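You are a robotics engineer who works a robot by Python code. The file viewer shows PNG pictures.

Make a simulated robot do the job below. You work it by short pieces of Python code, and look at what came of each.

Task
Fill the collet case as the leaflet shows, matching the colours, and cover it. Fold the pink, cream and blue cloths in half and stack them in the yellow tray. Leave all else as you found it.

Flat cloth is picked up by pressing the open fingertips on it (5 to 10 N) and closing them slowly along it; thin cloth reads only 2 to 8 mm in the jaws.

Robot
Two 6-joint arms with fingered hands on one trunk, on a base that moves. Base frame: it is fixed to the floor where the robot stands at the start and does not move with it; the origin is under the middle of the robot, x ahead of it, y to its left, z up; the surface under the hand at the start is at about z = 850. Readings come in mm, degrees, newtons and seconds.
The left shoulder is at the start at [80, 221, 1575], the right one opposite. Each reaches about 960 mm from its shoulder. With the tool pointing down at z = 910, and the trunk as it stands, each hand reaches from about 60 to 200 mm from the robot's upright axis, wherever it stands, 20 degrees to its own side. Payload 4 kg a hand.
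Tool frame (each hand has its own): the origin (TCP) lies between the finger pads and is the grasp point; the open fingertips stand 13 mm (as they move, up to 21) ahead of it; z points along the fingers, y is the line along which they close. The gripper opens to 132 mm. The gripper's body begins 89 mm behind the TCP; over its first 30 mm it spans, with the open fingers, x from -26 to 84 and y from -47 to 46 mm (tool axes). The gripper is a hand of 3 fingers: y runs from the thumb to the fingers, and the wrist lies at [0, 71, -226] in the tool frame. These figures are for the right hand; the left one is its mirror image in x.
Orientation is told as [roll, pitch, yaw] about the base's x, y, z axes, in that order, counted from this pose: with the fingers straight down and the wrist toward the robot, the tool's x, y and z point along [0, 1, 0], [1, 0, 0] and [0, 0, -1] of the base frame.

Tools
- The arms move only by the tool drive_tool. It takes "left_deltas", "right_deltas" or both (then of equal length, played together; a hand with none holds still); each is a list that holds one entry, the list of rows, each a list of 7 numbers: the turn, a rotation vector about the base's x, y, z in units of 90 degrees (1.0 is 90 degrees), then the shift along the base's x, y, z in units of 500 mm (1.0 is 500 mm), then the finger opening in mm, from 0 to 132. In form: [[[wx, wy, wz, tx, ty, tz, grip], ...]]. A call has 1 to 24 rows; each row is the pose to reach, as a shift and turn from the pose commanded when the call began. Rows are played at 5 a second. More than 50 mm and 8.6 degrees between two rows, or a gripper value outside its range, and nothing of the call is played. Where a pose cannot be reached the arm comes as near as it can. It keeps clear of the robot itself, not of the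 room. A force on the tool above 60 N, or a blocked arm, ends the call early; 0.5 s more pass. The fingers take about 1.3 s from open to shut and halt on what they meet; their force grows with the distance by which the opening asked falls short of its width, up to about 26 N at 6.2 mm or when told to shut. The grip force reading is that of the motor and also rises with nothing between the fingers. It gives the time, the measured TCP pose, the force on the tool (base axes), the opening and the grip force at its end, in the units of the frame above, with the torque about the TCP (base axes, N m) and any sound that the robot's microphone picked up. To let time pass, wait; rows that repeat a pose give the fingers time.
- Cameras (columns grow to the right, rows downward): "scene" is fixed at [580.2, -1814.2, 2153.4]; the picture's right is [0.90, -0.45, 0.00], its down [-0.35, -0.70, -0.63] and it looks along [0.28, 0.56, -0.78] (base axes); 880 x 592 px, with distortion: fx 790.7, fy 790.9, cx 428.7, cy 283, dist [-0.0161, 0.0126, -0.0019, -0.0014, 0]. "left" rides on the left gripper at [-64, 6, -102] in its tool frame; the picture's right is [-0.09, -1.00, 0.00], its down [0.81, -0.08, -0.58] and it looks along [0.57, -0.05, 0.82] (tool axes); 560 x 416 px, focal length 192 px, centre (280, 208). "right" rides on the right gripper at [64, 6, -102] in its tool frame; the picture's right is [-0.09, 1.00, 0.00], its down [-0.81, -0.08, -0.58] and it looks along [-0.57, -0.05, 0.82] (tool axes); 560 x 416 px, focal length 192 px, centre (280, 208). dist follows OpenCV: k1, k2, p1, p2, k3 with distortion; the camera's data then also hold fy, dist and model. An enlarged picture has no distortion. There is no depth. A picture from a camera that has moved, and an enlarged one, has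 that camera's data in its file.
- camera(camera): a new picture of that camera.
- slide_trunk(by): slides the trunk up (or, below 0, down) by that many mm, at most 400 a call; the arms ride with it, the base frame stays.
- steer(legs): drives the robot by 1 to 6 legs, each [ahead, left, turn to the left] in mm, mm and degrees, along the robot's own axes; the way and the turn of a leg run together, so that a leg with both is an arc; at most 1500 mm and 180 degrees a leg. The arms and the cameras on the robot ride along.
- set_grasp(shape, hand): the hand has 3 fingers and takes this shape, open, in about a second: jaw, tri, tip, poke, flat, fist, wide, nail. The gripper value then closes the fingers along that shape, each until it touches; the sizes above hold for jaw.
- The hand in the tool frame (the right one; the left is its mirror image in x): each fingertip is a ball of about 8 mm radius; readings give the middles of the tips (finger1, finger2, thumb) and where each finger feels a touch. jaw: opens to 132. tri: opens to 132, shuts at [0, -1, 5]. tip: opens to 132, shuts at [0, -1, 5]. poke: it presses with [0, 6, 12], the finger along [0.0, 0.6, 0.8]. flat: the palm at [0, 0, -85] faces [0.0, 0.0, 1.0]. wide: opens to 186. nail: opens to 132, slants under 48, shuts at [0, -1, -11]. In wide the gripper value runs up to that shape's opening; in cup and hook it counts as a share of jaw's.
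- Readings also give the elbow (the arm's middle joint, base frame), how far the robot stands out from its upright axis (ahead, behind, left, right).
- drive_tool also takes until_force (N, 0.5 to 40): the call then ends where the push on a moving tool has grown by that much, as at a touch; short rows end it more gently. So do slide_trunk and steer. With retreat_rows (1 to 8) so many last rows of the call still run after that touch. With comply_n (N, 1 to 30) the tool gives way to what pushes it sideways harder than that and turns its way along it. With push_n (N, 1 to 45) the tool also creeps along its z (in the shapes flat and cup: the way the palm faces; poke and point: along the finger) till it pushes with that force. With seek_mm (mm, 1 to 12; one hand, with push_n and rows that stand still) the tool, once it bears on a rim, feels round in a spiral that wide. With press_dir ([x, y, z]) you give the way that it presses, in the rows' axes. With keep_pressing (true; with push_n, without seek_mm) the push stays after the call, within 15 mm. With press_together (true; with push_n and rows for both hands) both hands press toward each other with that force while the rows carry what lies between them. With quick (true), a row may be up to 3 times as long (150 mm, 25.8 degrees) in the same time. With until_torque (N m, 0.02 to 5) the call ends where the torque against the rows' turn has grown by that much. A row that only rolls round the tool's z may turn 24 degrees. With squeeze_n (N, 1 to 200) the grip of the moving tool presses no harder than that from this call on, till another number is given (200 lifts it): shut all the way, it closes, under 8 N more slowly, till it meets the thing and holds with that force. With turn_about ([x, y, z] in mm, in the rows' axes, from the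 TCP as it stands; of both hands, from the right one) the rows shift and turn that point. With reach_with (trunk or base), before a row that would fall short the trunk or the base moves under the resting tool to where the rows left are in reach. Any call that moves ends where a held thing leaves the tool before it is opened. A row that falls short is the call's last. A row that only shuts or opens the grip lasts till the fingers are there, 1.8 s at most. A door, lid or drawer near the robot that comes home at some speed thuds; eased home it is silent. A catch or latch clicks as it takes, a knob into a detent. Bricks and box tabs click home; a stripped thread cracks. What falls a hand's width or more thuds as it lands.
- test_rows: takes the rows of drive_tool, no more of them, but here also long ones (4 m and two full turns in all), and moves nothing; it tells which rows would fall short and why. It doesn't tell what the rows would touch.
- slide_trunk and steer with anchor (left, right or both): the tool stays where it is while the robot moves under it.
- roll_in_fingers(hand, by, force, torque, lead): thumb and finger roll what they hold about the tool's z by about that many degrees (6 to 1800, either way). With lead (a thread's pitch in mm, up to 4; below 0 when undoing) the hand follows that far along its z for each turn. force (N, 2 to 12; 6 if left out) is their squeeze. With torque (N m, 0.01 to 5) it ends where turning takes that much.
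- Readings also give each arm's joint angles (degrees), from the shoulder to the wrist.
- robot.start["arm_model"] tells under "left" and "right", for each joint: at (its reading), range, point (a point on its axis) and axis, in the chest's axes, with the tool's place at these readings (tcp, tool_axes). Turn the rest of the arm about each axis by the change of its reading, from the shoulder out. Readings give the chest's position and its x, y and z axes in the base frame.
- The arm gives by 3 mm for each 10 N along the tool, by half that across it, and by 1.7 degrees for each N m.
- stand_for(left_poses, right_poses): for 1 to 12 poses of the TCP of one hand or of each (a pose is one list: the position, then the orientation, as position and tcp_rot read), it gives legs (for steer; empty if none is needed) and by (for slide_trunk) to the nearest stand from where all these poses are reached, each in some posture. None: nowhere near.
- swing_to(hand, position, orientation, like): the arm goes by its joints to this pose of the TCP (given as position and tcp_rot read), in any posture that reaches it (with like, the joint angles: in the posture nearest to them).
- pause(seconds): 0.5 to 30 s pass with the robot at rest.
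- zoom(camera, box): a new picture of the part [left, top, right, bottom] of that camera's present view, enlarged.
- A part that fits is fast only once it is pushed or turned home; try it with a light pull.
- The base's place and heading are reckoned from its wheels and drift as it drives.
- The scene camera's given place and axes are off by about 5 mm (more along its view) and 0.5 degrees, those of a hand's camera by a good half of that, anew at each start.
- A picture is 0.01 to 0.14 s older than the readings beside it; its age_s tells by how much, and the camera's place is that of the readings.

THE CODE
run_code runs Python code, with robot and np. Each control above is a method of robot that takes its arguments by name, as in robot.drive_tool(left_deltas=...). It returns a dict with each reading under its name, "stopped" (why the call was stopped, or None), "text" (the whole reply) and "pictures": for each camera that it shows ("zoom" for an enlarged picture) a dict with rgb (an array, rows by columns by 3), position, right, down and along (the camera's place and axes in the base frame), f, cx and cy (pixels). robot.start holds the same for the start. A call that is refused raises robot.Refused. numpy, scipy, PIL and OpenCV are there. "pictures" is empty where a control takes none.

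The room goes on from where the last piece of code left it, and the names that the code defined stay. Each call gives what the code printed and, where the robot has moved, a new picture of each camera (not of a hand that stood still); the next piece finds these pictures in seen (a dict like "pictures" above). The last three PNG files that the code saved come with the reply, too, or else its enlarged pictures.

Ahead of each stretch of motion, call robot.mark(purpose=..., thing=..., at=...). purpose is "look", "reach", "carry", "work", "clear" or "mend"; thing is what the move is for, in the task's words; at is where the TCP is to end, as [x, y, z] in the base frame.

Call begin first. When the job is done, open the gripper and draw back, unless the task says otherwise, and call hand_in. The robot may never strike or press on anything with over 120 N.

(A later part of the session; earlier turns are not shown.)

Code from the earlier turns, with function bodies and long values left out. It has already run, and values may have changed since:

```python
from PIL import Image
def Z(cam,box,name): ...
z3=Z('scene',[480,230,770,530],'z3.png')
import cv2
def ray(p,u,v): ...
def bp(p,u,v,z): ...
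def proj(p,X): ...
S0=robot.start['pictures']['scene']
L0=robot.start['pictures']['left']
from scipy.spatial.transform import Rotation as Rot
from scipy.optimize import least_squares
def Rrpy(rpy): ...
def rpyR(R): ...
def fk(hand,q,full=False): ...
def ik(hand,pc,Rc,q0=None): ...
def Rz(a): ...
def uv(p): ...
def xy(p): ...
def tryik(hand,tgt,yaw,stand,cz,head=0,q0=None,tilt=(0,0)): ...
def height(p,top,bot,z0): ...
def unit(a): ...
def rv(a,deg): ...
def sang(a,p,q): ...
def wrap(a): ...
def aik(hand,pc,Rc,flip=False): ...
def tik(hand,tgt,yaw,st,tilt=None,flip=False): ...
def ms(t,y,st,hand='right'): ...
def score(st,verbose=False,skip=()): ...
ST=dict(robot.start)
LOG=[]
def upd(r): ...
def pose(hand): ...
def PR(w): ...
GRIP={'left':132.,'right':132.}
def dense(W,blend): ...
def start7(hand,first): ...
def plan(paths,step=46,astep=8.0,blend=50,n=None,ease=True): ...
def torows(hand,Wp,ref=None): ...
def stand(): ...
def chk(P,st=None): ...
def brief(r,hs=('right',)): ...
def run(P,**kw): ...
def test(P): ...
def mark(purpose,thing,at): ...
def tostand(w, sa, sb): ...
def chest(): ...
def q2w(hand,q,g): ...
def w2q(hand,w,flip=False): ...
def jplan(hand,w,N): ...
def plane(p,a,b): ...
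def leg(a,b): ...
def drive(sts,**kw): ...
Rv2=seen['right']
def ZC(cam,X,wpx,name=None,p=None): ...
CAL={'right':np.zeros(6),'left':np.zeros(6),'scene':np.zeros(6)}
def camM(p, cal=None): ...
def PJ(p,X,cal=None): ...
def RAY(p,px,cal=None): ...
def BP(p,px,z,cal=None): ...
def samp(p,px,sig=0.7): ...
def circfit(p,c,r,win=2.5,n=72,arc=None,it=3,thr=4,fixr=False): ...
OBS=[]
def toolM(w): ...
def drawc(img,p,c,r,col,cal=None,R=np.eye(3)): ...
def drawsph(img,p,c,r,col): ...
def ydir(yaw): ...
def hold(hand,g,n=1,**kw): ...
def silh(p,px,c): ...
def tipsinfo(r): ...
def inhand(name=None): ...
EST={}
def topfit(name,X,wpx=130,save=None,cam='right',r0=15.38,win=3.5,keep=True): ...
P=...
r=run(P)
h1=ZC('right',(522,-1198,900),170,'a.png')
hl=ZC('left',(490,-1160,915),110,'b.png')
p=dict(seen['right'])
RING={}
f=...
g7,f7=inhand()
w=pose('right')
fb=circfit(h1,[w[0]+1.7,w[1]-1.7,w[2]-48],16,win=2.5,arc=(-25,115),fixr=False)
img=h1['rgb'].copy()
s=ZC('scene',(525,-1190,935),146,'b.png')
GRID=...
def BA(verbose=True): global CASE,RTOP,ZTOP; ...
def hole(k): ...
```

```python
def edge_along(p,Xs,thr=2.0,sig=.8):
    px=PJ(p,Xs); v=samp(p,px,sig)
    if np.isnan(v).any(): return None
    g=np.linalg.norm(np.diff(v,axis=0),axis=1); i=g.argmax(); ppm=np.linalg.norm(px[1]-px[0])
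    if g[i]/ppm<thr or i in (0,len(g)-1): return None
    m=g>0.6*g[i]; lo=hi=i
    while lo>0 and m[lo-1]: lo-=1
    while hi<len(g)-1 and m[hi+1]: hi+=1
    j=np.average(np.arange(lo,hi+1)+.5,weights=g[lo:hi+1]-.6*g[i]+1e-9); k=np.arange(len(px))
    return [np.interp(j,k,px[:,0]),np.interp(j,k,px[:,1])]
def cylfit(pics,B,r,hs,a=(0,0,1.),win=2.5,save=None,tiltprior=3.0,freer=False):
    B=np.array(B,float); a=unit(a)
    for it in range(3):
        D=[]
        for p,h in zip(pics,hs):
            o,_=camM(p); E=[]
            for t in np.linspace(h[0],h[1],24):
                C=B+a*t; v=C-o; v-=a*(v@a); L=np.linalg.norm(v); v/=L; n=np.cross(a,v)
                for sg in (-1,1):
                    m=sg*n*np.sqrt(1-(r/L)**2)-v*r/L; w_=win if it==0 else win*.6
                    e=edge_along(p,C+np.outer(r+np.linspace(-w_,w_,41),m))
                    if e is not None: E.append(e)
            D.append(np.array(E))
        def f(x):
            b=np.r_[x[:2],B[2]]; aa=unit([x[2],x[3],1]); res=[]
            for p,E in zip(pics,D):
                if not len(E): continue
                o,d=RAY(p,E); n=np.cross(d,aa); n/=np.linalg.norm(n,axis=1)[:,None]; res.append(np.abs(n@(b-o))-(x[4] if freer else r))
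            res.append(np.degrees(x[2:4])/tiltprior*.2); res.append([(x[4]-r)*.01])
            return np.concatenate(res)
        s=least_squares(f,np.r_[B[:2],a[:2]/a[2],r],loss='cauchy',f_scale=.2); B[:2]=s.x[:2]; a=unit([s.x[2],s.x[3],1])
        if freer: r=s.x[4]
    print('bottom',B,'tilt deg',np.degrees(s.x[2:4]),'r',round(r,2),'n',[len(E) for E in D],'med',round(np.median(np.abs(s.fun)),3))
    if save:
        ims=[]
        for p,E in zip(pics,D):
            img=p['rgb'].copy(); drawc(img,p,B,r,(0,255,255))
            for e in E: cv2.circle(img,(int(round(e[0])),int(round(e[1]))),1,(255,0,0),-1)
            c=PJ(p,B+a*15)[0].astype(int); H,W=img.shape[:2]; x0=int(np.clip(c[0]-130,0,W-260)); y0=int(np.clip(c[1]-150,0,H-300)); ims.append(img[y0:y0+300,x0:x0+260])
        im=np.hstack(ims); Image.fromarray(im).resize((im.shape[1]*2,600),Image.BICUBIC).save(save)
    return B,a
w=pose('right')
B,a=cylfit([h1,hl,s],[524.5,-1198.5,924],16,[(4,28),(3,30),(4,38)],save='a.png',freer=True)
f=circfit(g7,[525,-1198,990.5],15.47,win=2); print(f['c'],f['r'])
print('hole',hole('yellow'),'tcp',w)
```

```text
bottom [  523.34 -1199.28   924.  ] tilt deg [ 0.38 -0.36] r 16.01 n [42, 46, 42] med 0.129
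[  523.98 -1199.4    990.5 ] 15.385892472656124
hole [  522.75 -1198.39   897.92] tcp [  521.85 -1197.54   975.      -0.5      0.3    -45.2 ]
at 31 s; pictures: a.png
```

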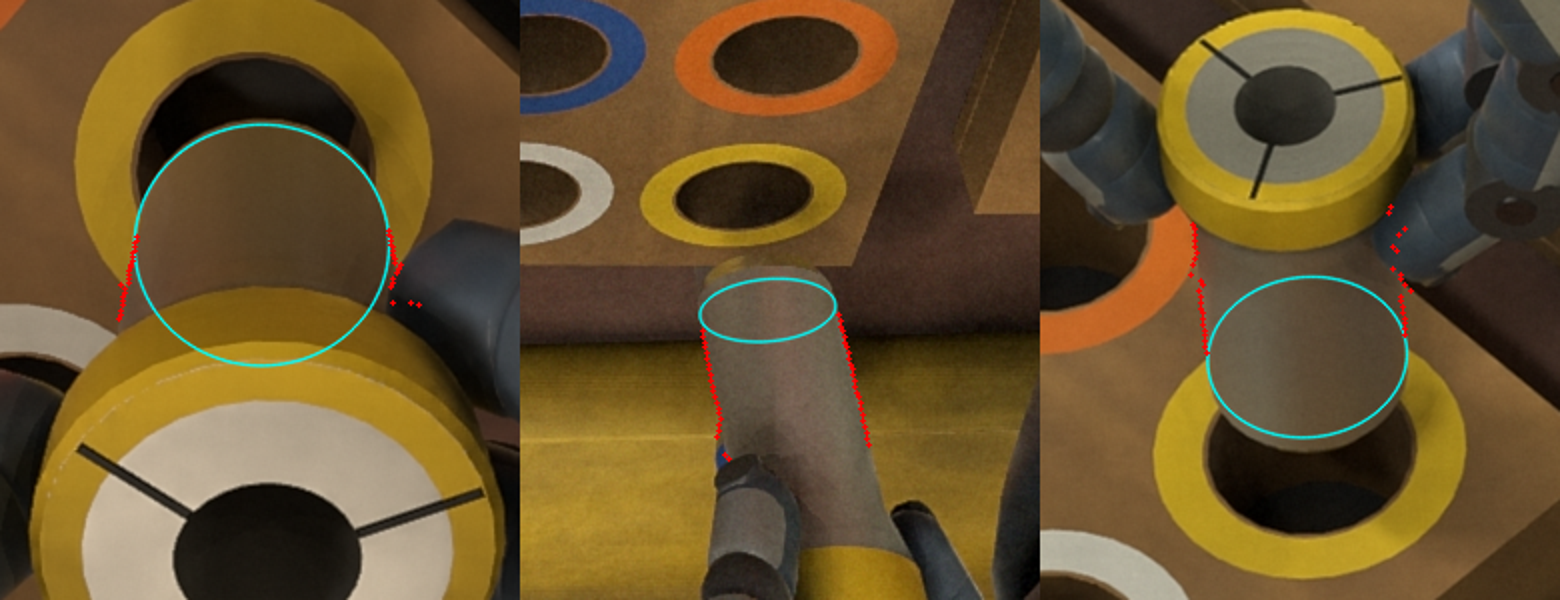

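```python
def rel(hand,steps,g=None,**kw):
    g=GRIP[hand] if g is None else g
    rows=[[0,0,0,*[float(x) for x in xy(s[:3])/500],float(s[3] if len(s)>3 else g)] for s in steps]
    r=upd(robot.drive_tool(**{hand+'_deltas':[rows]},**kw)); GRIP[hand]=rows[-1][6]; brief(r,(hand,)); LOG.append(r['text']); return r
d=hole('yellow')-B
r=rel('right',[(d[0],d[1],-z) for z in (6,12,18,24,30,36,42,47,52,56,60)],until_force=6); tipsinfo(r)
hl2=ZC('left',(490,-1160,915),110,'b.png')
```

```text
t=34.4 stopped=stopped in row 11 (right hand): the force on the tool changed by as much as was asked; the commanded pose now lies on the row's line, as far along as the tool got | right [  521.26 -1196.18   917.8     -0.5      0.3    -45.3 ] F=[-0.41  0.35 -1.4 ] M=[0.   0.04 0.  ] w=28.1 gf=1.8
['right_fingertips: [[11.8, 21.3, 4.6], [-12.2, 22.2, 5.2], [0.0, -21.0, 4.2]]', 'right_touch: [[8.4, 16.7, 2.8], [-8.1, 15.7, 4.2], [-0.1, -14.0, 1.1]]']
at 34 s; pictures: scene, right, b.png
```

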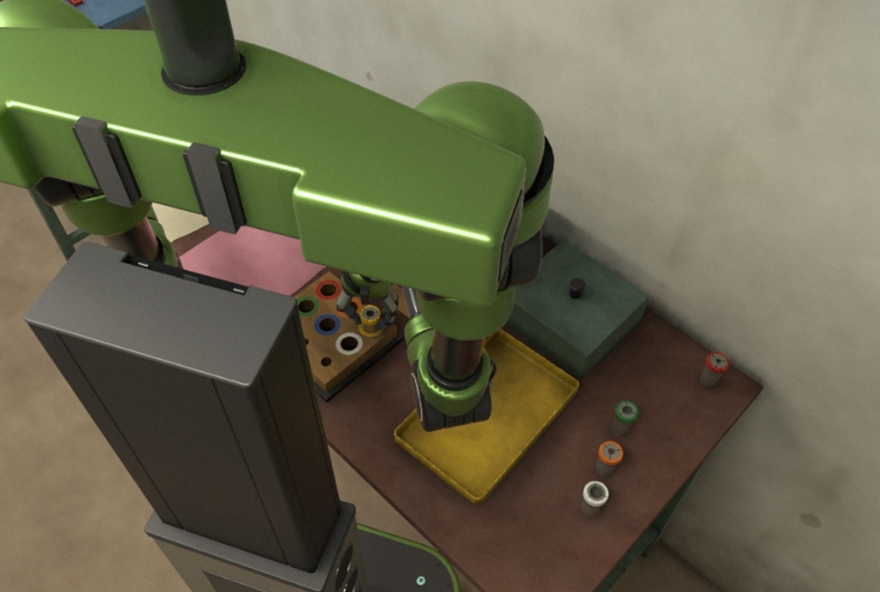

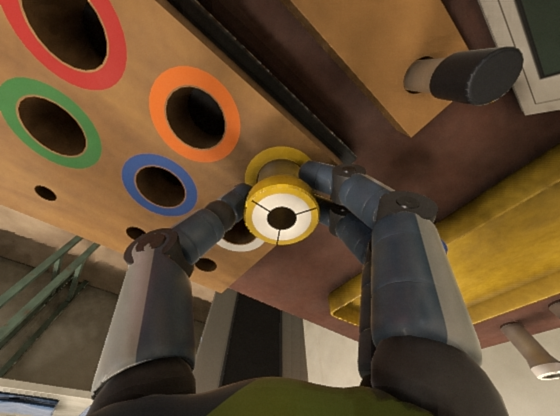

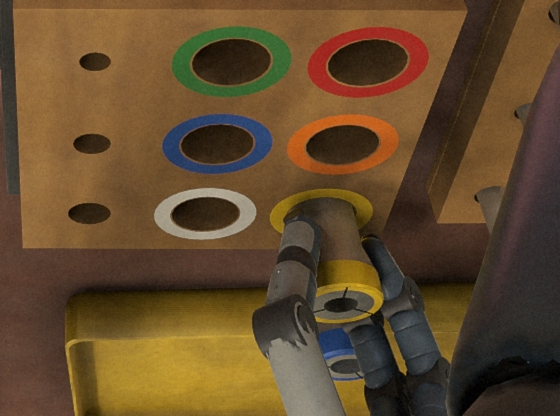

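```python
p=dict(seen['right']); p['cam']='right'
for k in ('orange','green','blue'):
    z=ZC('right',hole(k),170,p=p); f=circfit(z,hole(k),25.4,win=2); print(k,f['c'],round(f['r'],2),round(f['rms'],3),f['n']); OBS.append((z,'ring_'+k,f['px']))
def top3(z,X,r0=None,win=3):
    r0=r0 or RTOP; f=circfit(z,X,r0,win=win); o,_=camM(z); c=o+(f['c']-o)*r0/f['r']; return c,f
z=ZC('right',hole('yellow')+[0,0,37],150,'a.png',p=p); ct,f=top3(z,hole('yellow')+[0,0,38]); print('seated top',ct,f['rms'],f['n'])
x=BA()
sc={}
for k,(u,v) in {'red':(621,255),'green':(443,351),'orange':(412,431),'white':(383,510),'blue':(38,218),'yellow':(463,244)}.items():
    sc[k]=BP(z3,(u,v),ZTOP)[0]; print(k,sc[k])
```

```text
orange [  522.47 -1134.52   897.92] 25.41 0.036 72
green [  464.33 -1070.72   897.92] 25.35 0.037 63
blue [  464.53 -1134.65   897.92] 25.36 0.033 72
seated top [  523.13 -1198.21   939.1 ] 0.06851705147134715 71
right [1.99 1.72 2.02 0.23 0.01 0.03] [0.76 1.19 1.54 0.06 0.08 0.09]
left [ 0.84 -0.95 -2.47  0.14  0.23 -0.4 ]
scene [10.27  2.25 -0.44 -0.14 -0.2  -0.12]
case [  464.52 -1134.64   897.92     0.17    57.99    63.98    25.4 ] [0.79 0.79 1.8  0.1  0.11 0.12 0.05]
top z,r [924.94  15.47] [1.9  0.07]
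top_green [  704.88 -1669.98]
top_yellow [  813.43 -1615.34]
top_yellow2 [  760.36 -1600.93]
[  521. -1196.   918.    -0.     0.   -45.] [ 0.07  0.04  0.02 -0.01  0.04  0.01]
[  522. -1198.   975.    -0.     0.   -45.] [ 0.04 -0.12  0.02  0.03  0.   -0.01]
[  763. -1601.   945.     0.    -0.  -160.] [ 0.    0.    0.08 -0.   -0.01 -0.  ]
[  764. -1600.   911.     0.    -0.  -160.] [ 0.17 -0.16 -0.06 -0.    0.    0.  ]
[  804. -1613.  1052.     0.     0.  -125.] [ 0.01 -0.02  0.06 -0.03  0.    0.  ]
[  816. -1615.   914.    -0.     0.  -115.] [-0.17  0.16 -0.01 -0.04 -0.03 -0.  ]
[  817. -1616.   964.     0.    -0.  -115.] [-0.16  0.02 -0.16 -0.   -0.    0.  ]
rms 0.430135750410473
red [  907.78 -1728.76   924.94]
green [  704.2  -1670.07   924.94]
orange [  619.96 -1697.84   924.94]
white [  543.43 -1724.36   924.94]
blue [  548.72 -1305.69   924.94]
yellow [  812.71 -1615.01   924.94]
at 34 s; pictures: a.png
```

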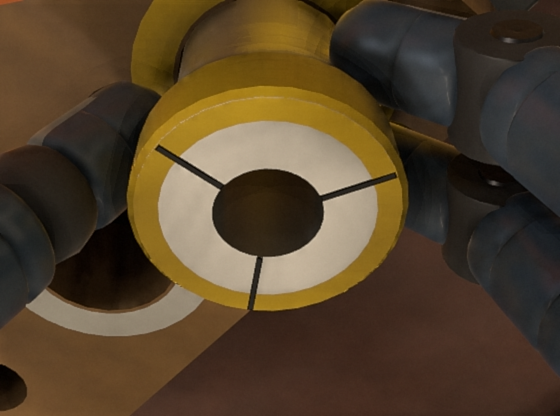

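```python
for k in sc: EST[k]=sc[k]+np.array([.7,-.1,0])
for k in ('orange','red','white','green','blue'):
    print(k,[(y,round(min(ms((*EST[k][:2],z),y,stand()) for z in (909,1010)),1)) for y in (-45,-75,-105,-120,-135,-150,-165)])
def goto_pick(name,c,yaw,via,zg=909,go=52,zt=975,off=1.8,step=44):
    g=np.array(c)-off*ydir(yaw); w0=pose('right')
    W=[[w0[0],w0[1],zt,0,0,w0[5],GRIP['right']]]+[list(v)+[go] for v in via]+[[g[0],g[1],zt,0,0,yaw,go],[g[0],g[1],zg+22,0,0,yaw,go]]
    P=plan({'right':W},step=step,blend=[22]+[100]*len(via)+[22])
    P['right']=np.vstack([P['right'],[[g[0],g[1],zg+dz,0,0,yaw,go] for dz in (11,4,0)]])
    chk(P); return P
```

```text
orange [(-45, np.float64(-25.5)), (-75, np.float64(-15.4)), (-105, np.float64(0.2)), (-120, np.float64(9.4)), (-135, np.float64(19.3)), (-150, np.float64(26.5)), (-165, np.float64(24.6))]
red [(-45, np.float64(-30.9)), (-75, np.float64(-18.3)), (-105, np.float64(-0.2)), (-120, np.float64(9.5)), (-135, np.float64(18.7)), (-150, np.float64(26.9)), (-165, np.float64(31.4))]
white [(-45, np.float64(-27.1)), (-75, np.float64(-21.1)), (-105, np.float64(-8.2)), (-120, np.float64(0.1)), (-135, np.float64(9.3)), (-150, np.float64(19.5)), (-165, np.float64(21.2))]
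green [(-45, np.float64(-21.4)), (-75, np.float64(-9.1)), (-105, np.float64(7.7)), (-120, np.float64(17.1)), (-135, np.float64(26.7)), (-150, np.float64(33.8)), (-165, np.float64(31.7))]
blue [(-45, np.float64(14.3)), (-75, np.float64(30.6)), (-105, np.float64(18.8)), (-120, np.float64(-1.7)), (-135, np.float64(7.1)), (-150, np.float64(26.6)), (-165, np.float64(29.4))]
at 34 s; pictures: none, as the robot has not moved
```

```python
def release(thing,g=45):
    w=pose('right'); mark('clear',thing,w[:3]+[0,0,50]); return hold('right',g)
release('yellow collet')
P=goto_pick('orange',EST['orange'],-130,[]); mark('reach','orange collet',P['right'][-1]); r=run(P)
def check_pick(name,save='a.png'):
    z=ZC('right',EST[name],170,save); c,f=top3(z,EST[name]); o,R=toolM(pose('right')); f0=circfit(z,EST[name],RTOP,win=3)
    print(name,'top',c,'at nominal z',f0['c'],round(f['rms'],3),'in tool',R.T@(f0['c']-o)); OBS.append((z,'top_'+name,f0['px'])); return f0['c']
c=check_pick('orange')
```

```text
t=36.3 stopped=None | right [  520.94 -1196.81   917.2     -0.4      0.3    -45.3 ] F=[ 0.04  0.41 -0.5 ] M=[-0.06  0.04 -0.01] w=45.5 gf=0.2
right 18 rows; min joint margin 20.6, min reach margin 157.6 end q [ 66.65 -15.3    0.    99.96  39.97 -86.04  86.62]
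t=38.6 stopped=None | right [  577.74 -1479.07   974.8      0.2      0.1    -93.  ] F=[ 0.82  0.24 -0.4 ] M=[ 0.    0.13 -0.01] w=48.4 gf=0.1
Traceback (most recent call last):
  File "code33", line 9, in <module>
    c=check_pick('orange')
  File "code33", line 7, in check_pick
    z=ZC('right',EST[name],170,save); c,f=top3(z,EST[name]); o,R=toolM(pose('right')); f0=circfit(z,EST[name],RTOP,win=3)
                                          ~~~~^^^^^^^^^^^^^
  File "code31", line 6, in top3
    r0=r0 or RTOP; f=circfit(z,X,r0,win=win); o,_=camM(z); c=o+(f['c']-o)*r0/f['r']; return c,f
                                                                ~^^^^^
TypeError: 'NoneType' object is not subscriptable
at 39 s; pictures: scene, right, a.png
```

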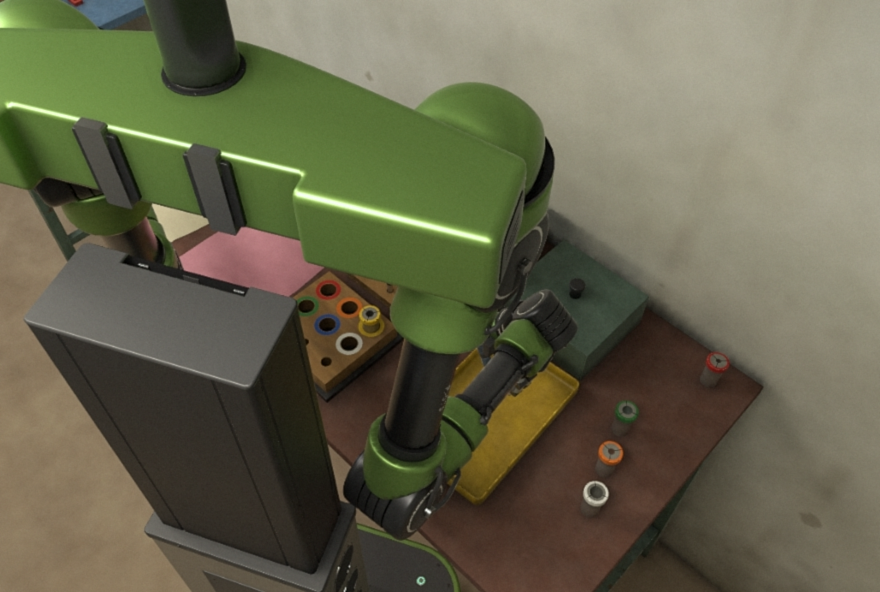

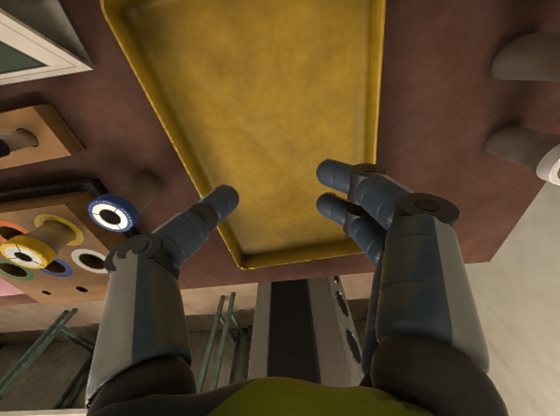

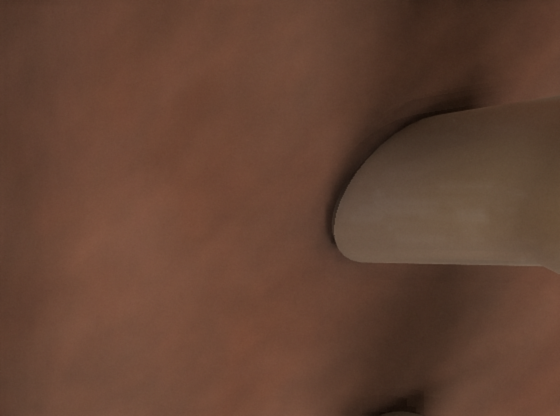

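```python
print(LOG[-1]); print(P['right'])
```

```text
clock: 38.6
left_position: [616.9, -595.0, 1041.2]
left_tcp_rot: [-0.1, -0.1, -166.4]
left_wrist_force: [0.7, 2.3, 0.2]
left_moment: [-0.44, 0.19, 0.05]
left_width: 131.9
left_grasp_force: 0.0
left_shape: jaw
left_fingertips: [[-12.2, 74.3, 4.8], [12.9, 73.9, 5.4], [0.2, -74.3, 3.4]]
left_joint angles: [43.3, 10.9, 0.0, 94.5, 38.3, -92.5, 110.9]
left_elbow: [542.0, -953.0, 1214.0]
right_position: [1027.8, -1210.4, 974.8]
right_tcp_rot: [0.2, 0.1, -74.0]
right_wrist_force: [0.7, 0.5, -0.4]
right_moment: [-0.04, 0.12, -0.01]
right_width: 48.4
right_grasp_force: 0.1
right_shape: jaw
right_fingertips: [[12.6, 32.9, 5.0], [-11.4, 31.6, 4.6], [0.1, -32.7, 3.9]]
right_joint angles: [20.4, -26.3, 0.0, 119.1, 39.7, -86.0, 98.7]
right_elbow: [735.1, -1427.0, 1222.0]
right hand out of reach, approached as far as the arm can: row 9 (row 9: the arm would meet the robot's body; short by 33.0 mm and 5.0 degrees)
right joints allow a turn about the tool's z of: [0.0, -40.0]
trunk travel left (down, up): [-827.0, 13.0]
robot x, y, heading: [644.9, -1273.5, 45.6]
stands out: [540.0, 290.0, 590.0, 360.0]
chest position: [641.9, -1270.9, 1574.7]
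chest axes: [[0.7001, 0.714, -0.0013], [-0.714, 0.7001, -0.0007], [0.0004, 0.0014, 1.0]]
[[  520.94 -1196.81   941.      -0.24     0.18   -45.3     45.  ]
 [  524.42 -1214.04   974.75    -0.       0.     -48.22    45.24]
 [  532.98 -1256.45   975.       0.       0.     -55.41    45.84]
 [  541.54 -1298.87   975.       0.       0.     -62.6     46.43]
 [  550.11 -1341.29   975.       0.       0.     -69.79    47.02]
 [  558.67 -1383.71   975.       0.       0.     -76.98    47.62]
 [  567.23 -1426.13   975.       0.       0.     -84.17    48.21]
 [  575.79 -1468.55   975.       0.       0.     -91.36    48.81]
 [  584.36 -1510.98   975.       0.       0.     -98.55    49.4 ]
 [  592.92 -1553.4    975.       0.       0.    -105.74    49.99]
 [  601.48 -1595.82   975.       0.       0.    -112.93    50.59]
 [  610.05 -1638.24   975.       0.       0.    -120.11    51.18]
 [  618.6  -1680.64   974.56     0.       0.    -127.3     51.78]
 [  621.82 -1696.56   948.31     0.       0.    -130.      52.  ]
 [  621.82 -1696.56   931.       0.       0.    -130.      52.  ]
 [  621.82 -1696.56   920.       0.       0.    -130.      52.  ]
 [  621.82 -1696.56   913.       0.       0.    -130.      52.  ]
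 [  621.82 -1696.56   909.       0.       0.    -130.      52.  ]]
at 39 s; pictures: none, as the robot has not moved
```

```python
GRIP['right']=49.
def ok(P,quiet=False):
    N=len(next(iter(P.values())))
    idx=np.unique(np.round(np.linspace(0,N-1,min(N,24))).astype(int))
    t=robot.test_rows(**{h+'_deltas':[torows(h,P[h][idx])] for h in P})['text']
    good=t.startswith('every row is in reach')
    if not good and not quiet: print([l for l in t.split('\n') if 'fingertips' not in l])
    return good
def pickplan(c,yaw,via,zg=909,go=52,zt=975,off=1.8,step=44,rise=True):
    g=np.array(c)-off*ydir(yaw); w0=pose('right')
    W=([[w0[0],w0[1],zt,0,0,w0[5],GRIP['right']]] if rise else [])+[[v[0],v[1],zt if len(v)<4 else v[3],0,0,v[2],go] for v in via]+[[g[0],g[1],zt,0,0,yaw,go],[g[0],g[1],zg+22,0,0,yaw,go]]
    P=plan({'right':W},step=step,blend=([22] if rise else [])+[100]*len(via)+[22])
    P['right']=np.vstack([P['right'],[[g[0],g[1],zg+dz,0,0,yaw,go] for dz in (11,4,0)]])
    chk(P); return P
for via in ([(660,-1570,-108)],[(680,-1580,-105)],[(700,-1580,-105)]):
    P=pickplan(EST['orange'],-130,via,rise=False); good=ok(P); print(via,good)
    if good: break
if good:
    mark('reach','orange collet',P['right'][-1]); r=run(P); c=check_pick('orange')
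```

```text
right 11 rows; min joint margin 21.1, min reach margin 201.1 end q [ 66.65 -15.3    0.    99.96  39.97 -86.04  86.62]
["right hand would fall short: row 1, 2, 3, 4, 5, 6, 7, 8, 9, 10, 11 (row 1: the arm would meet the robot's body; short by 21.0 mm and 3.0 degrees; another posture of the arm reaches the last pose; with reach_with the robot looks for a place from which the rows are in reach)"]
[(660, -1570, -108)] False
right 12 rows; min joint margin 20.9, min reach margin 201.1 end q [ 66.65 -15.3    0.    99.96  39.97 -86.04  86.62]
["right hand would fall short: row 1 (row 1: the arm would meet the robot's body; short by 20.0 mm and 2.0 degrees; another posture of the arm reaches the last pose; with reach_with the robot looks for a place from which the rows are in reach)"]
[(680, -1580, -105)] False
right 12 rows; min joint margin 21.0, min reach margin 201.1 end q [ 66.65 -15.3    0.    99.96  39.97 -86.04  86.62]
["right hand would fall short: row 1 (row 1: the arm would meet the robot's body; short by 21.0 mm and 2.0 degrees; another posture of the arm reaches the last pose; with reach_with the robot looks for a place from which the rows are in reach)"]
[(700, -1580, -105)] False
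at 39 s; pictures: scene
```

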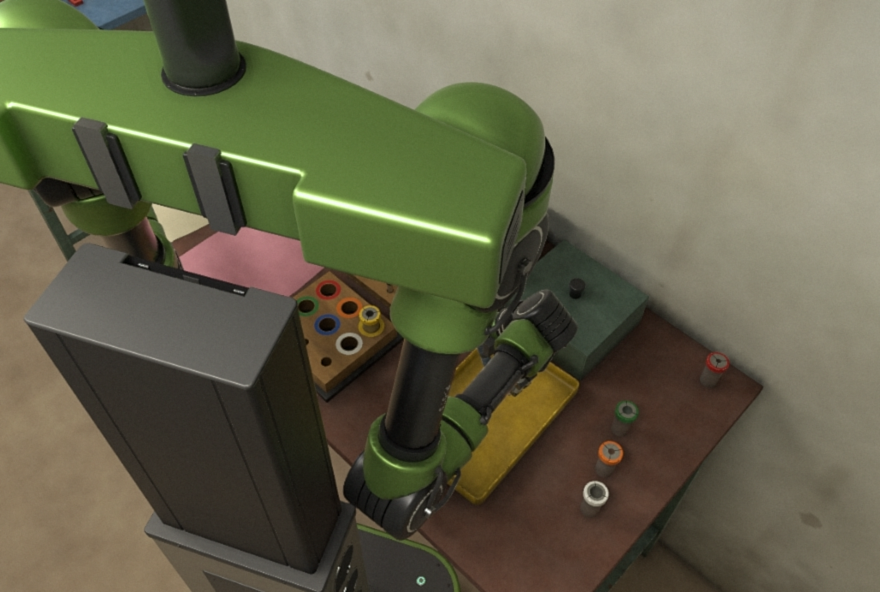

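```python
for via in ([(640,-1475,-92),(680,-1600,-112)],[(660,-1470,-90),(690,-1600,-112)]):
    P=pickplan(EST['orange'],-130,via,rise=False); good=ok(P); print(via,good)
    if good: break
for k,y in [('white',-135),('white',-150),('white',-165),('red',-135),('green',-125)]:
    Q={'right':np.array([[660,-1475,975,0,0,-92,50],[720,-1600,975,0,0,-115,50],[700,-1700,1000,0,0,y,50],[*EST[k][:2],1010,0,0,y,50],[*EST[k][:2],909,0,0,y,50]])}
    print(k,y,ok(Q))
if good:
    mark('reach','orange collet',P['right'][-1]); r=run(P); c=check_pick('orange')
```

```text
right 12 rows; min joint margin 21.2, min reach margin 201.1 end q [ 66.65 -15.3    0.    99.96  39.97 -86.04  86.62]
[(640, -1475, -92), (680, -1600, -112)] True
white -135 True
white -150 True
white -165 True
red -135 True
green -125 True
t=42.0 stopped=None | right [  621.54 -1697.11   909.2     -0.1     -0.2   -129.7 ] F=[ 1.51 -0.52  0.3 ] M=[ 0.12  0.21 -0.03] w=51.8 gf=0.1
orange top [  619.94 -1698.14   924.88] at nominal z [  619.97 -1698.17   924.94] 0.032 in tool [ -0.56   1.87 -15.73]
at 42 s; pictures: scene, right, a.png
```

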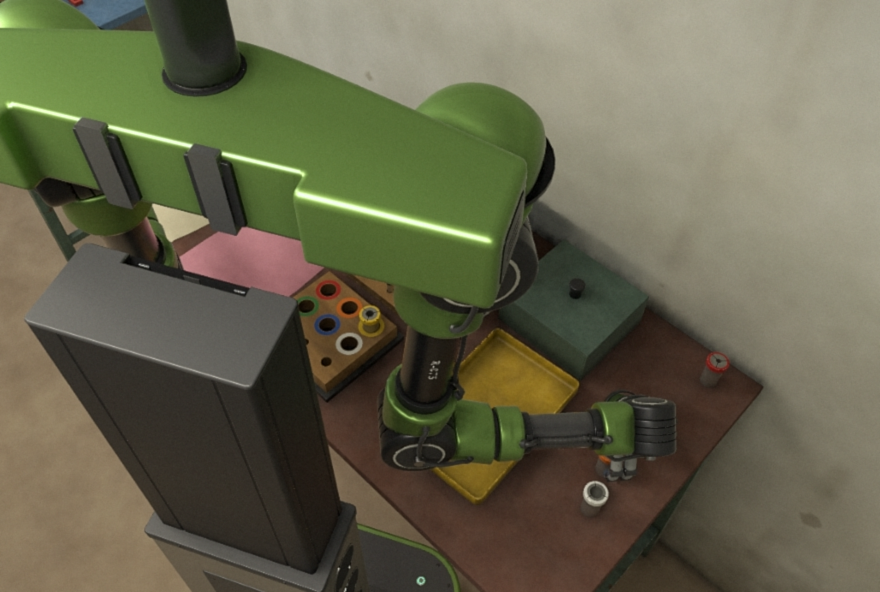

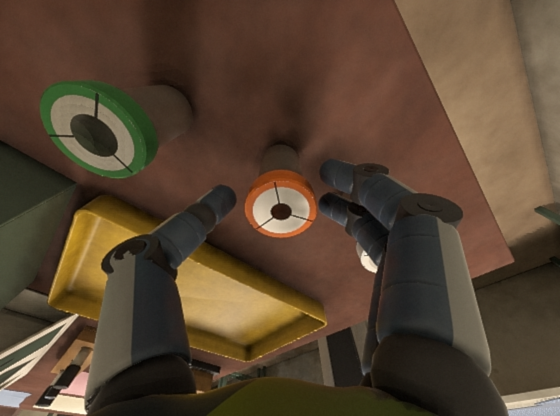

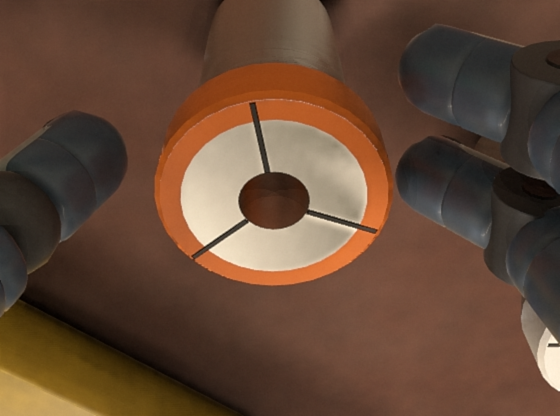

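```python
def close(seq=(44,37,31,27.5,27.5),d=(0,0,0)):
    r=rel('right',[(*d,g) for g in seq]); tipsinfo(r); return r
def held(lo=27.8,hi=32): return lo<ST['right_width']<hi and len(ST.get('right_touch',[]))==3 and all(t is not None for t in ST['right_touch'])
def carryplan(k,via,yaw=-45,zt=1010,zh=970,off=2.2,step=42):
    w=pose('right'); g=hole(k)-off*ydir(yaw); G=GRIP['right']
    W=[[w[0],w[1],zt,0,0,w[5],G]]+[[v[0],v[1],zt,0,0,v[2],G] for v in via]+[[g[0],g[1],zt,0,0,yaw,G],[g[0],g[1],zh,0,0,yaw,G]]
    P=plan({'right':W},step=step,blend=[22]+[90]*len(via)+[15]); P['right']=np.vstack([[[w[0],w[1],w[2]+7,0,0,w[5],G]],P['right']]); chk(P); return P
r=close()
if held():
    P=carryplan('orange',[(715,-1590,-112),(660,-1420,-85)])
    if ok(P):
        mark('carry','orange collet',hole('orange')+[0,0,22]); r=run(P); tipsinfo(r)
def measure_held(k,rr=16,L=59,hs=((10,36),(10,38)),off=2.2):
    w=pose('right'); B0=w[:3]+off*ydir(w[5])-[0,0,L]
    a_=ZC('right',B0+[0,0,15],130); b_=ZC('left',B0+[0,0,15],94)
    B,a=cylfit([a_,b_],B0,rr,hs,save='a.png',tiltprior=1.5); print('hole',hole(k),'d',hole(k)-B); return B,a
B,a=measure_held('orange')
```

```text
t=44.7 stopped=None | right [  621.47 -1696.99   908.5     -0.1     -0.2   -129.7 ] F=[ 0.98 -0.23  0.2 ] M=[ 0.08  0.21 -0.03] w=30.1 gf=12.1
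['right_fingertips: [[12.8, 22.1, 4.9], [-12.4, 22.6, 4.4], [-0.3, -22.4, 3.6]]', 'right_touch: [[9.2, 17.2, 3.1], [-8.1, 17.6, 3.2], [-0.8, -15.7, 0.5]]']
right 21 rows; min joint margin 16.7, min reach margin 138.0 end q [-35.73   9.27   0.    84.3   38.48 -81.84 105.77]
t=49.5 stopped=None | right [  520.66 -1132.19   971.4     -0.1      0.2    -45.5 ] F=[ 0.29  0.22 -4.  ] M=[-0.03  0.05  0.  ] w=29.5 gf=9.2
['right_fingertips: [[12.4, 23.6, 5.1], [-12.4, 22.6, 4.4], [-0.3, -22.4, 3.6]]', 'right_touch: [[9.2, 16.2, 3.4], [-8.8, 17.7, 3.2], [-1.1, -15.5, 0.6]]']
bottom [  522.31 -1132.77   912.4 ] tilt deg [ 1.05 -0.47] r 16 n [48, 48] med 0.095
hole [  522.51 -1134.47   897.92] d [  0.2   -1.7  -14.48]
at 49 s; pictures: scene, right, a.png
```

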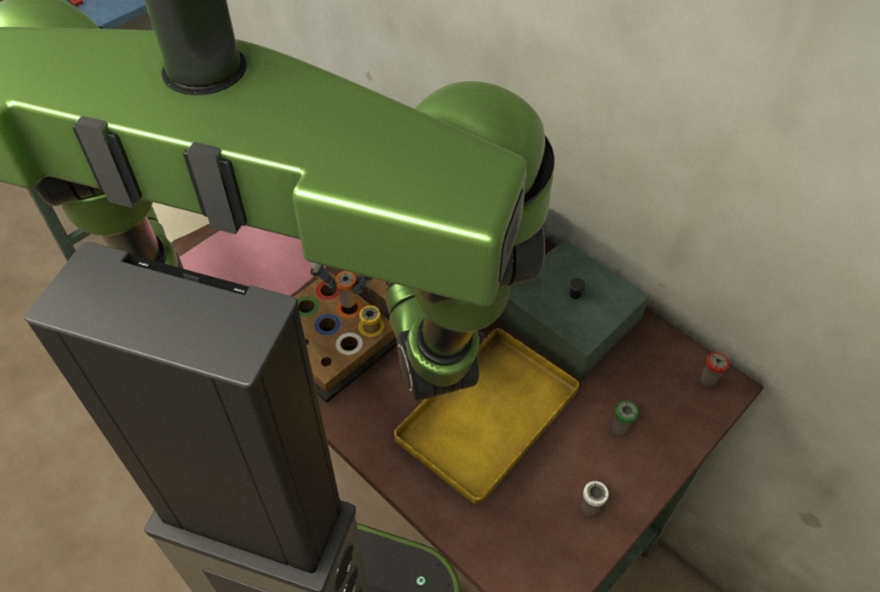

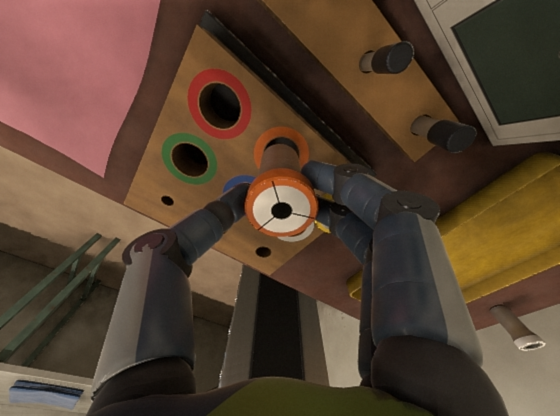

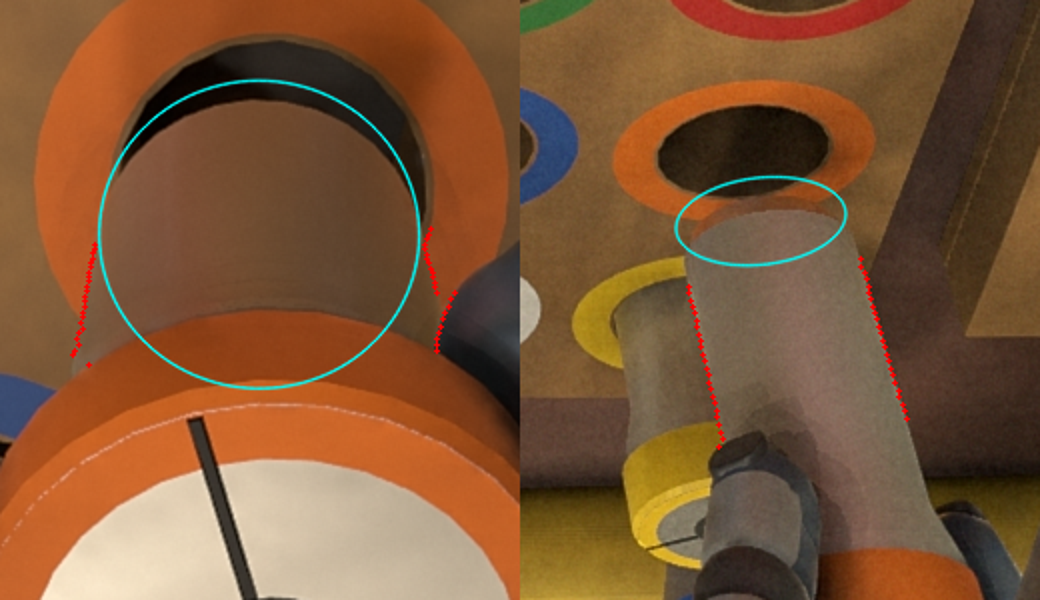

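```python
p=dict(seen['right']); p['cam']='right'
pinpics=[ZC('right',BP(p,q,925)[0],130,p=p) for q in [(392,58),(450,133)]]
def insert(d,zseat=923,force=5.5):
    z0=pose('right')[2]; zs=list(np.arange(z0-6,zseat+3,-6))+[zseat+2,zseat-1,zseat-4,zseat-7]
    r=rel('right',[(d[0],d[1],z-z0) for z in zs],until_force=force); tipsinfo(r); return r
def seated(k,save='b.png'):
    X=hole(k)+[0,0,41]; z=ZC('right',X,150,save); ct,f=top3(z,X); print(k,'seated top',ct-hole(k),round(f['rms'],3),f['n']); return ct[2]-hole(k)[2]
r=insert((0.3,-1.4)); seated('orange')
```

```text
t=53.0 stopped=stopped in row 11 (right hand): the force on the tool changed by as much as was asked; the commanded pose now lies on the row's line, as far along as the tool got | right [  521.47 -1133.53   918.2     -0.1      0.1    -45.6 ] F=[-0.98 -0.09 -2.1 ] M=[ 0.01 -0.01 -0.01] w=27.9 gf=6.5
['right_fingertips: [[11.8, 20.9, 5.7], [-13.0, 21.7, 5.7], [-0.6, -20.9, 4.0]]', 'right_touch: [[8.6, 15.4, 2.8], [-7.5, 16.0, 2.5], [-1.3, -14.9, 1.3]]']
orange seated top [ 0.91 -0.11 41.37] 0.056 70
at 53 s; pictures: scene, right, b.png
```

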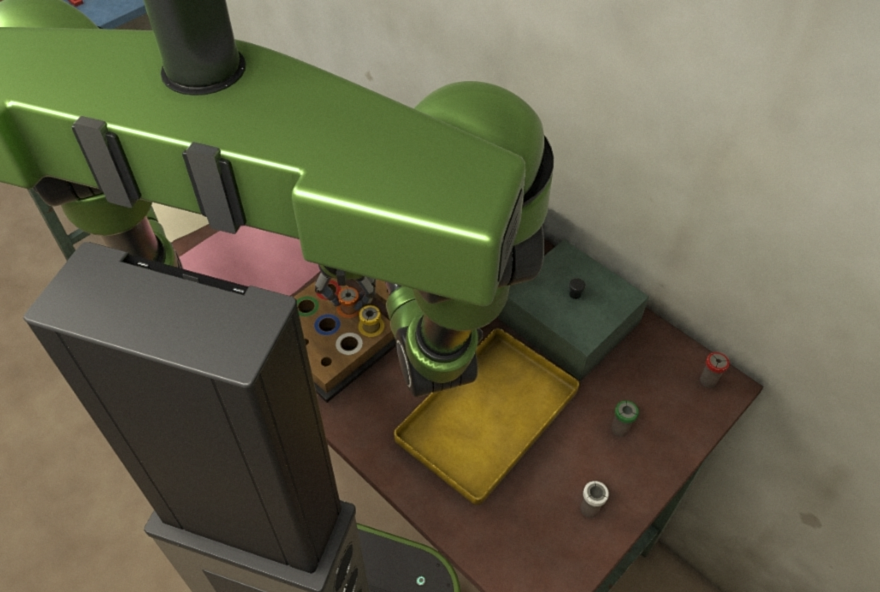

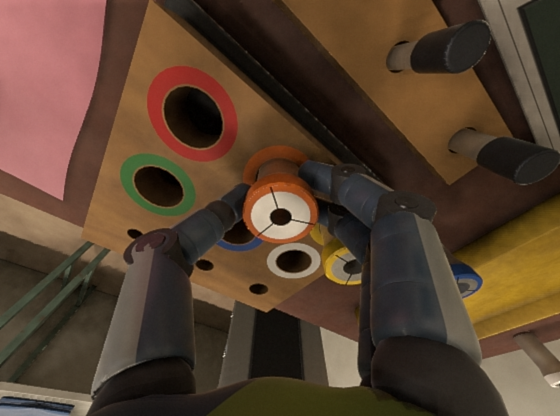

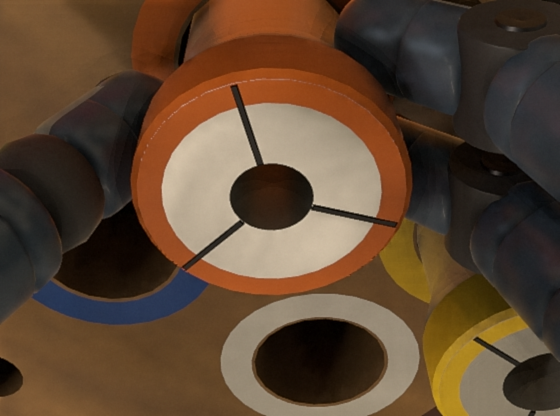

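```python
L0['cam']='left'; Rv2['cam']='right'
print('wall/floor (left cam, start)',BP(L0,[(188,95),(212,140),(250,240),(275,295)],0,np.zeros(6)))
print('table back edge',BP(Rv2,[(172,0),(130,82),(60,200)],850))
print('scene wall/floor',[uv(bp(S0,u,v,0)) for u,v in [(660,545),(700,572),(728,590),(75,62),(160,128)]])
sz=ZC('scene',(985,-1830,0),200,'a.png')
for y in (-120,-135,-150):
    o=np.array([908.5,-1728.9,909]); R=Rrpy([0,0,y]); pts=np.array([[84,21,-102],[84,-9,-102],[0,-72,-50],[10,-70,-50],[28,-47,-100],[0,71,-226]])
    print(y,(o+pts@R.T)[:,0])
```

```text
wall/floor (left cam, start) [[ 968.86 -249.48    0.  ]
 [ 949.3   -30.69    0.  ]
 [ 992.15  720.13    0.  ]
 [ 996.39 1486.15    0.  ]]
table back edge [[  977.09 -1607.64   850.  ]
 [  971.84 -1498.44   850.  ]
 [  970.58 -1217.27   850.  ]]
scene wall/floor [array([  980.92, -1797.65,     0.  ]), array([  994.36, -1918.27,     0.  ]), array([ 1005.51, -1998.52,     0.  ]), array([ 988.57, 1352.28,    0.  ]), array([1002.3 ,  689.98,    0.  ])]
-120 [970.75 985.75 944.5  952.16 956.25 873.  ]
-135 [953.05 974.26 959.41 965.07 961.53 858.3 ]
-150 [932.31 958.29 970.85 974.12 963.2  847.01]
at 53 s; pictures: a.png
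```

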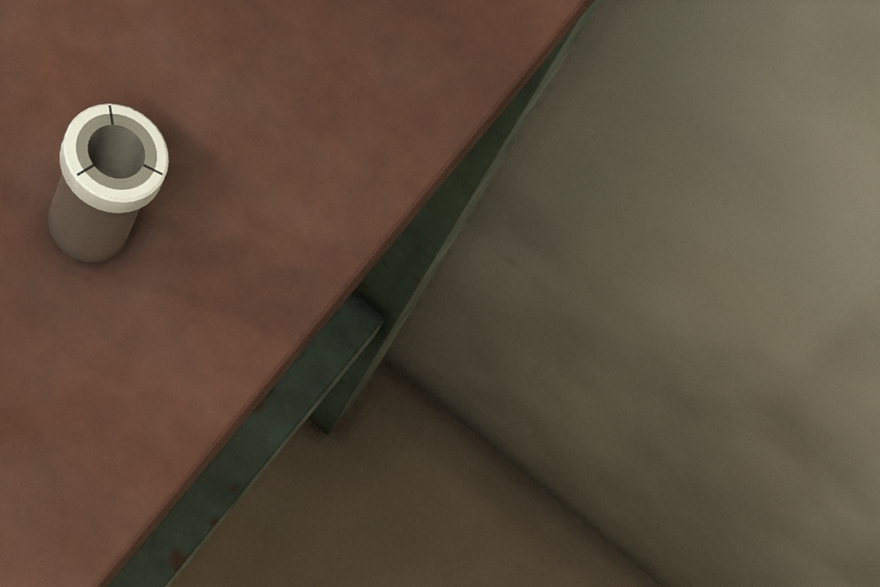

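```python
print(BP(sz,[(390,363),(500,450),(655,582)],0), BP(sz,[(331,433)],0))
# hand outline near the wall: thumb knuckle from the scene view of the open hand
```

```text
[[  987.68 -1796.6      0.  ]
 [  989.74 -1878.34     0.  ]
 [  987.56 -1992.21     0.  ]] [[  923.26 -1795.88     0.  ]]
at 53 s; pictures: none, as the robot has not moved
```

```python
release('orange collet')
P=pickplan(EST['red'],-145,[(640,-1400,-85,985),(760,-1640,-130,990)],go=48,zt=980)
print(P['right'])
if ok(P):
    mark('reach','red collet',P['right'][-1]); r=run(P); c=check_pick('red')
```

```text
t=54.8 stopped=None | right [  521.44 -1133.62   917.1     -0.1      0.1    -45.5 ] F=[-0.1  -0.28 -0.6 ] M=[ 0.04 -0.   -0.01] w=45.4 gf=0.0
right 24 rows; min joint margin 27.8, min reach margin 35.7 end q [ 48.41  26.74   0.    48.38  39.44 -57.65 106.69]
[[  521.44 -1133.62   940.07    -0.06     0.06   -45.5     45.  ]
 [  525.62 -1143.03   977.98    -0.       0.     -46.89    45.11]
 [  542.47 -1180.88   980.89     0.       0.     -52.51    45.53]
 [  559.45 -1219.03   981.6      0.       0.     -58.16    45.96]
 [  576.43 -1257.17   982.32     0.       0.     -63.82    46.39]
 [  593.41 -1295.32   983.04     0.       0.     -69.48    46.82]
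 [  610.47 -1333.44   983.75     0.       0.     -75.19    47.23]
 [  627.86 -1371.4    984.49     0.       0.     -81.18    47.56]
 [  645.6  -1409.2    985.23     0.       0.     -87.44    47.79]
 [  663.7  -1446.83   985.99     0.       0.     -93.98    47.94]
 [  682.15 -1484.29   986.76     0.       0.    -100.81    48.  ]
 [  700.82 -1521.64   987.53     0.       0.    -107.81    48.  ]
 [  719.6  -1558.94   988.3      0.       0.    -114.8     48.  ]
 [  741.09 -1594.72   988.64     0.       0.    -121.46    48.  ]
 [  766.72 -1627.66   988.3      0.       0.    -127.51    48.  ]
 [  796.58 -1656.78   987.2      0.       0.    -132.76    48.  ]
 [  830.39 -1681.16   985.3      0.       0.    -137.03    48.  ]
 [  866.34 -1702.28   982.91     0.       0.    -140.64    48.  ]
 [  901.85 -1723.08   977.9      0.       0.    -144.19    48.  ]
 [  909.95 -1727.83   947.71     0.       0.    -145.      48.  ]
 [  909.95 -1727.83   931.       0.       0.    -145.      48.  ]
 [  909.95 -1727.83   920.       0.       0.    -145.      48.  ]
 [  909.95 -1727.83   913.       0.       0.    -145.      48.  ]
 [  909.95 -1727.83   909.       0.       0.    -145.      48.  ]]
t=60.7 stopped=None | right [  910.05 -1728.14   909.3      0.2     -0.2   -144.7 ] F=[ 1.16 -0.61  0.3 ] M=[ 0.14  0.15 -0.04] w=47.7 gf=0.1
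red top [  908.57 -1729.07   924.97] at nominal z [  908.56 -1729.05   924.94] 0.033 in tool [ -0.06   1.8  -15.63]
at 61 s; pictures: scene, right, a.png
```

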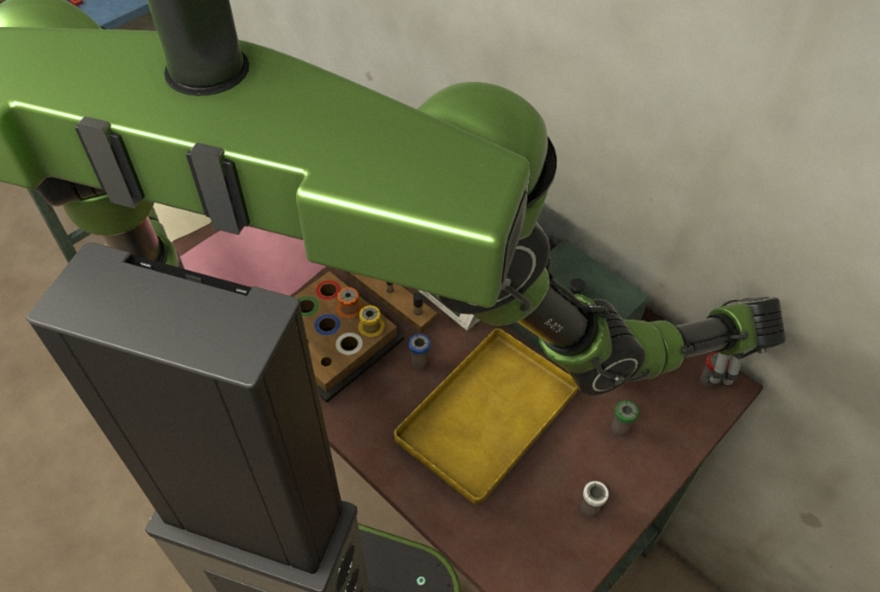

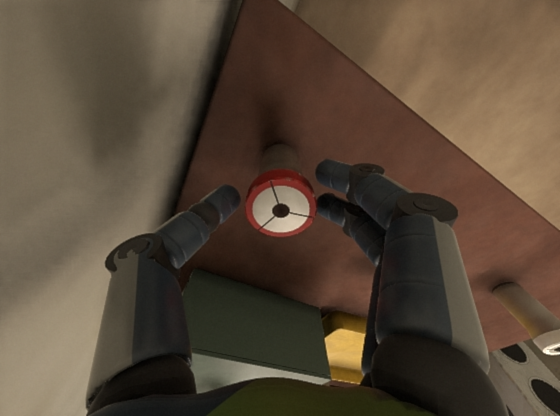

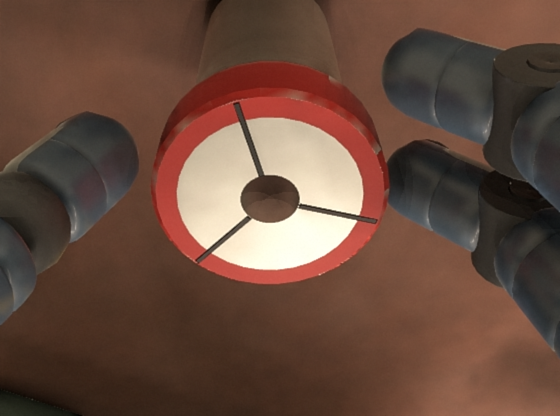

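```python
r=close((42,36,31,27.5,27.5))
if held():
    P=carryplan('red',[(735,-1600,-122),(635,-1390,-83)],step=46)
    if len(P['right'])>24: P=carryplan('red',[(735,-1600,-122),(635,-1390,-83)],step=48.5)
    if ok(P):
        mark('carry','red collet',hole('red')+[0,0,22]); r=run(P); tipsinfo(r)
        B,a=measure_held('red')
```

```text
t=63.5 stopped=None | right [  909.99 -1728.01   908.8      0.2     -0.2   -144.7 ] F=[ 1.17  0.02 -0.1 ] M=[ 0.09  0.17 -0.06] w=30.4 gf=13.8
['right_fingertips: [[11.9, 22.1, 4.1], [-12.5, 22.1, 5.1], [0.0, -21.1, 3.1]]', 'right_touch: [[8.9, 18.3, 3.2], [-8.4, 17.6, 3.3], [0.6, -15.5, 1.1]]']
right 23 rows; min joint margin 24.6, min reach margin 39.7 end q [-39.16  18.84   0.    71.15  38.28 -76.91 106.25]
t=69.3 stopped=None | right [  520.65 -1068.95   970.9      0.1      0.1    -44.8 ] F=[-0.69  0.13 -4.7 ] M=[-0.03 -0.09 -0.01] w=30.9 gf=14.5
['right_fingertips: [[11.9, 22.1, 4.1], [-12.5, 22.1, 5.1], [0.0, -21.1, 3.1]]', 'right_touch: [[8.8, 17.6, 2.8], [-9.5, 18.3, 3.0], [-0.3, -15.5, 1.2]]']
bottom [  522.08 -1068.74   911.9 ] tilt deg [ 1.57 -1.23] r 16 n [47, 48] med 0.061
hole [  522.32 -1070.49   897.92] d [  0.24  -1.76 -13.98]
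at 69 s; pictures: scene, right, a.png
```

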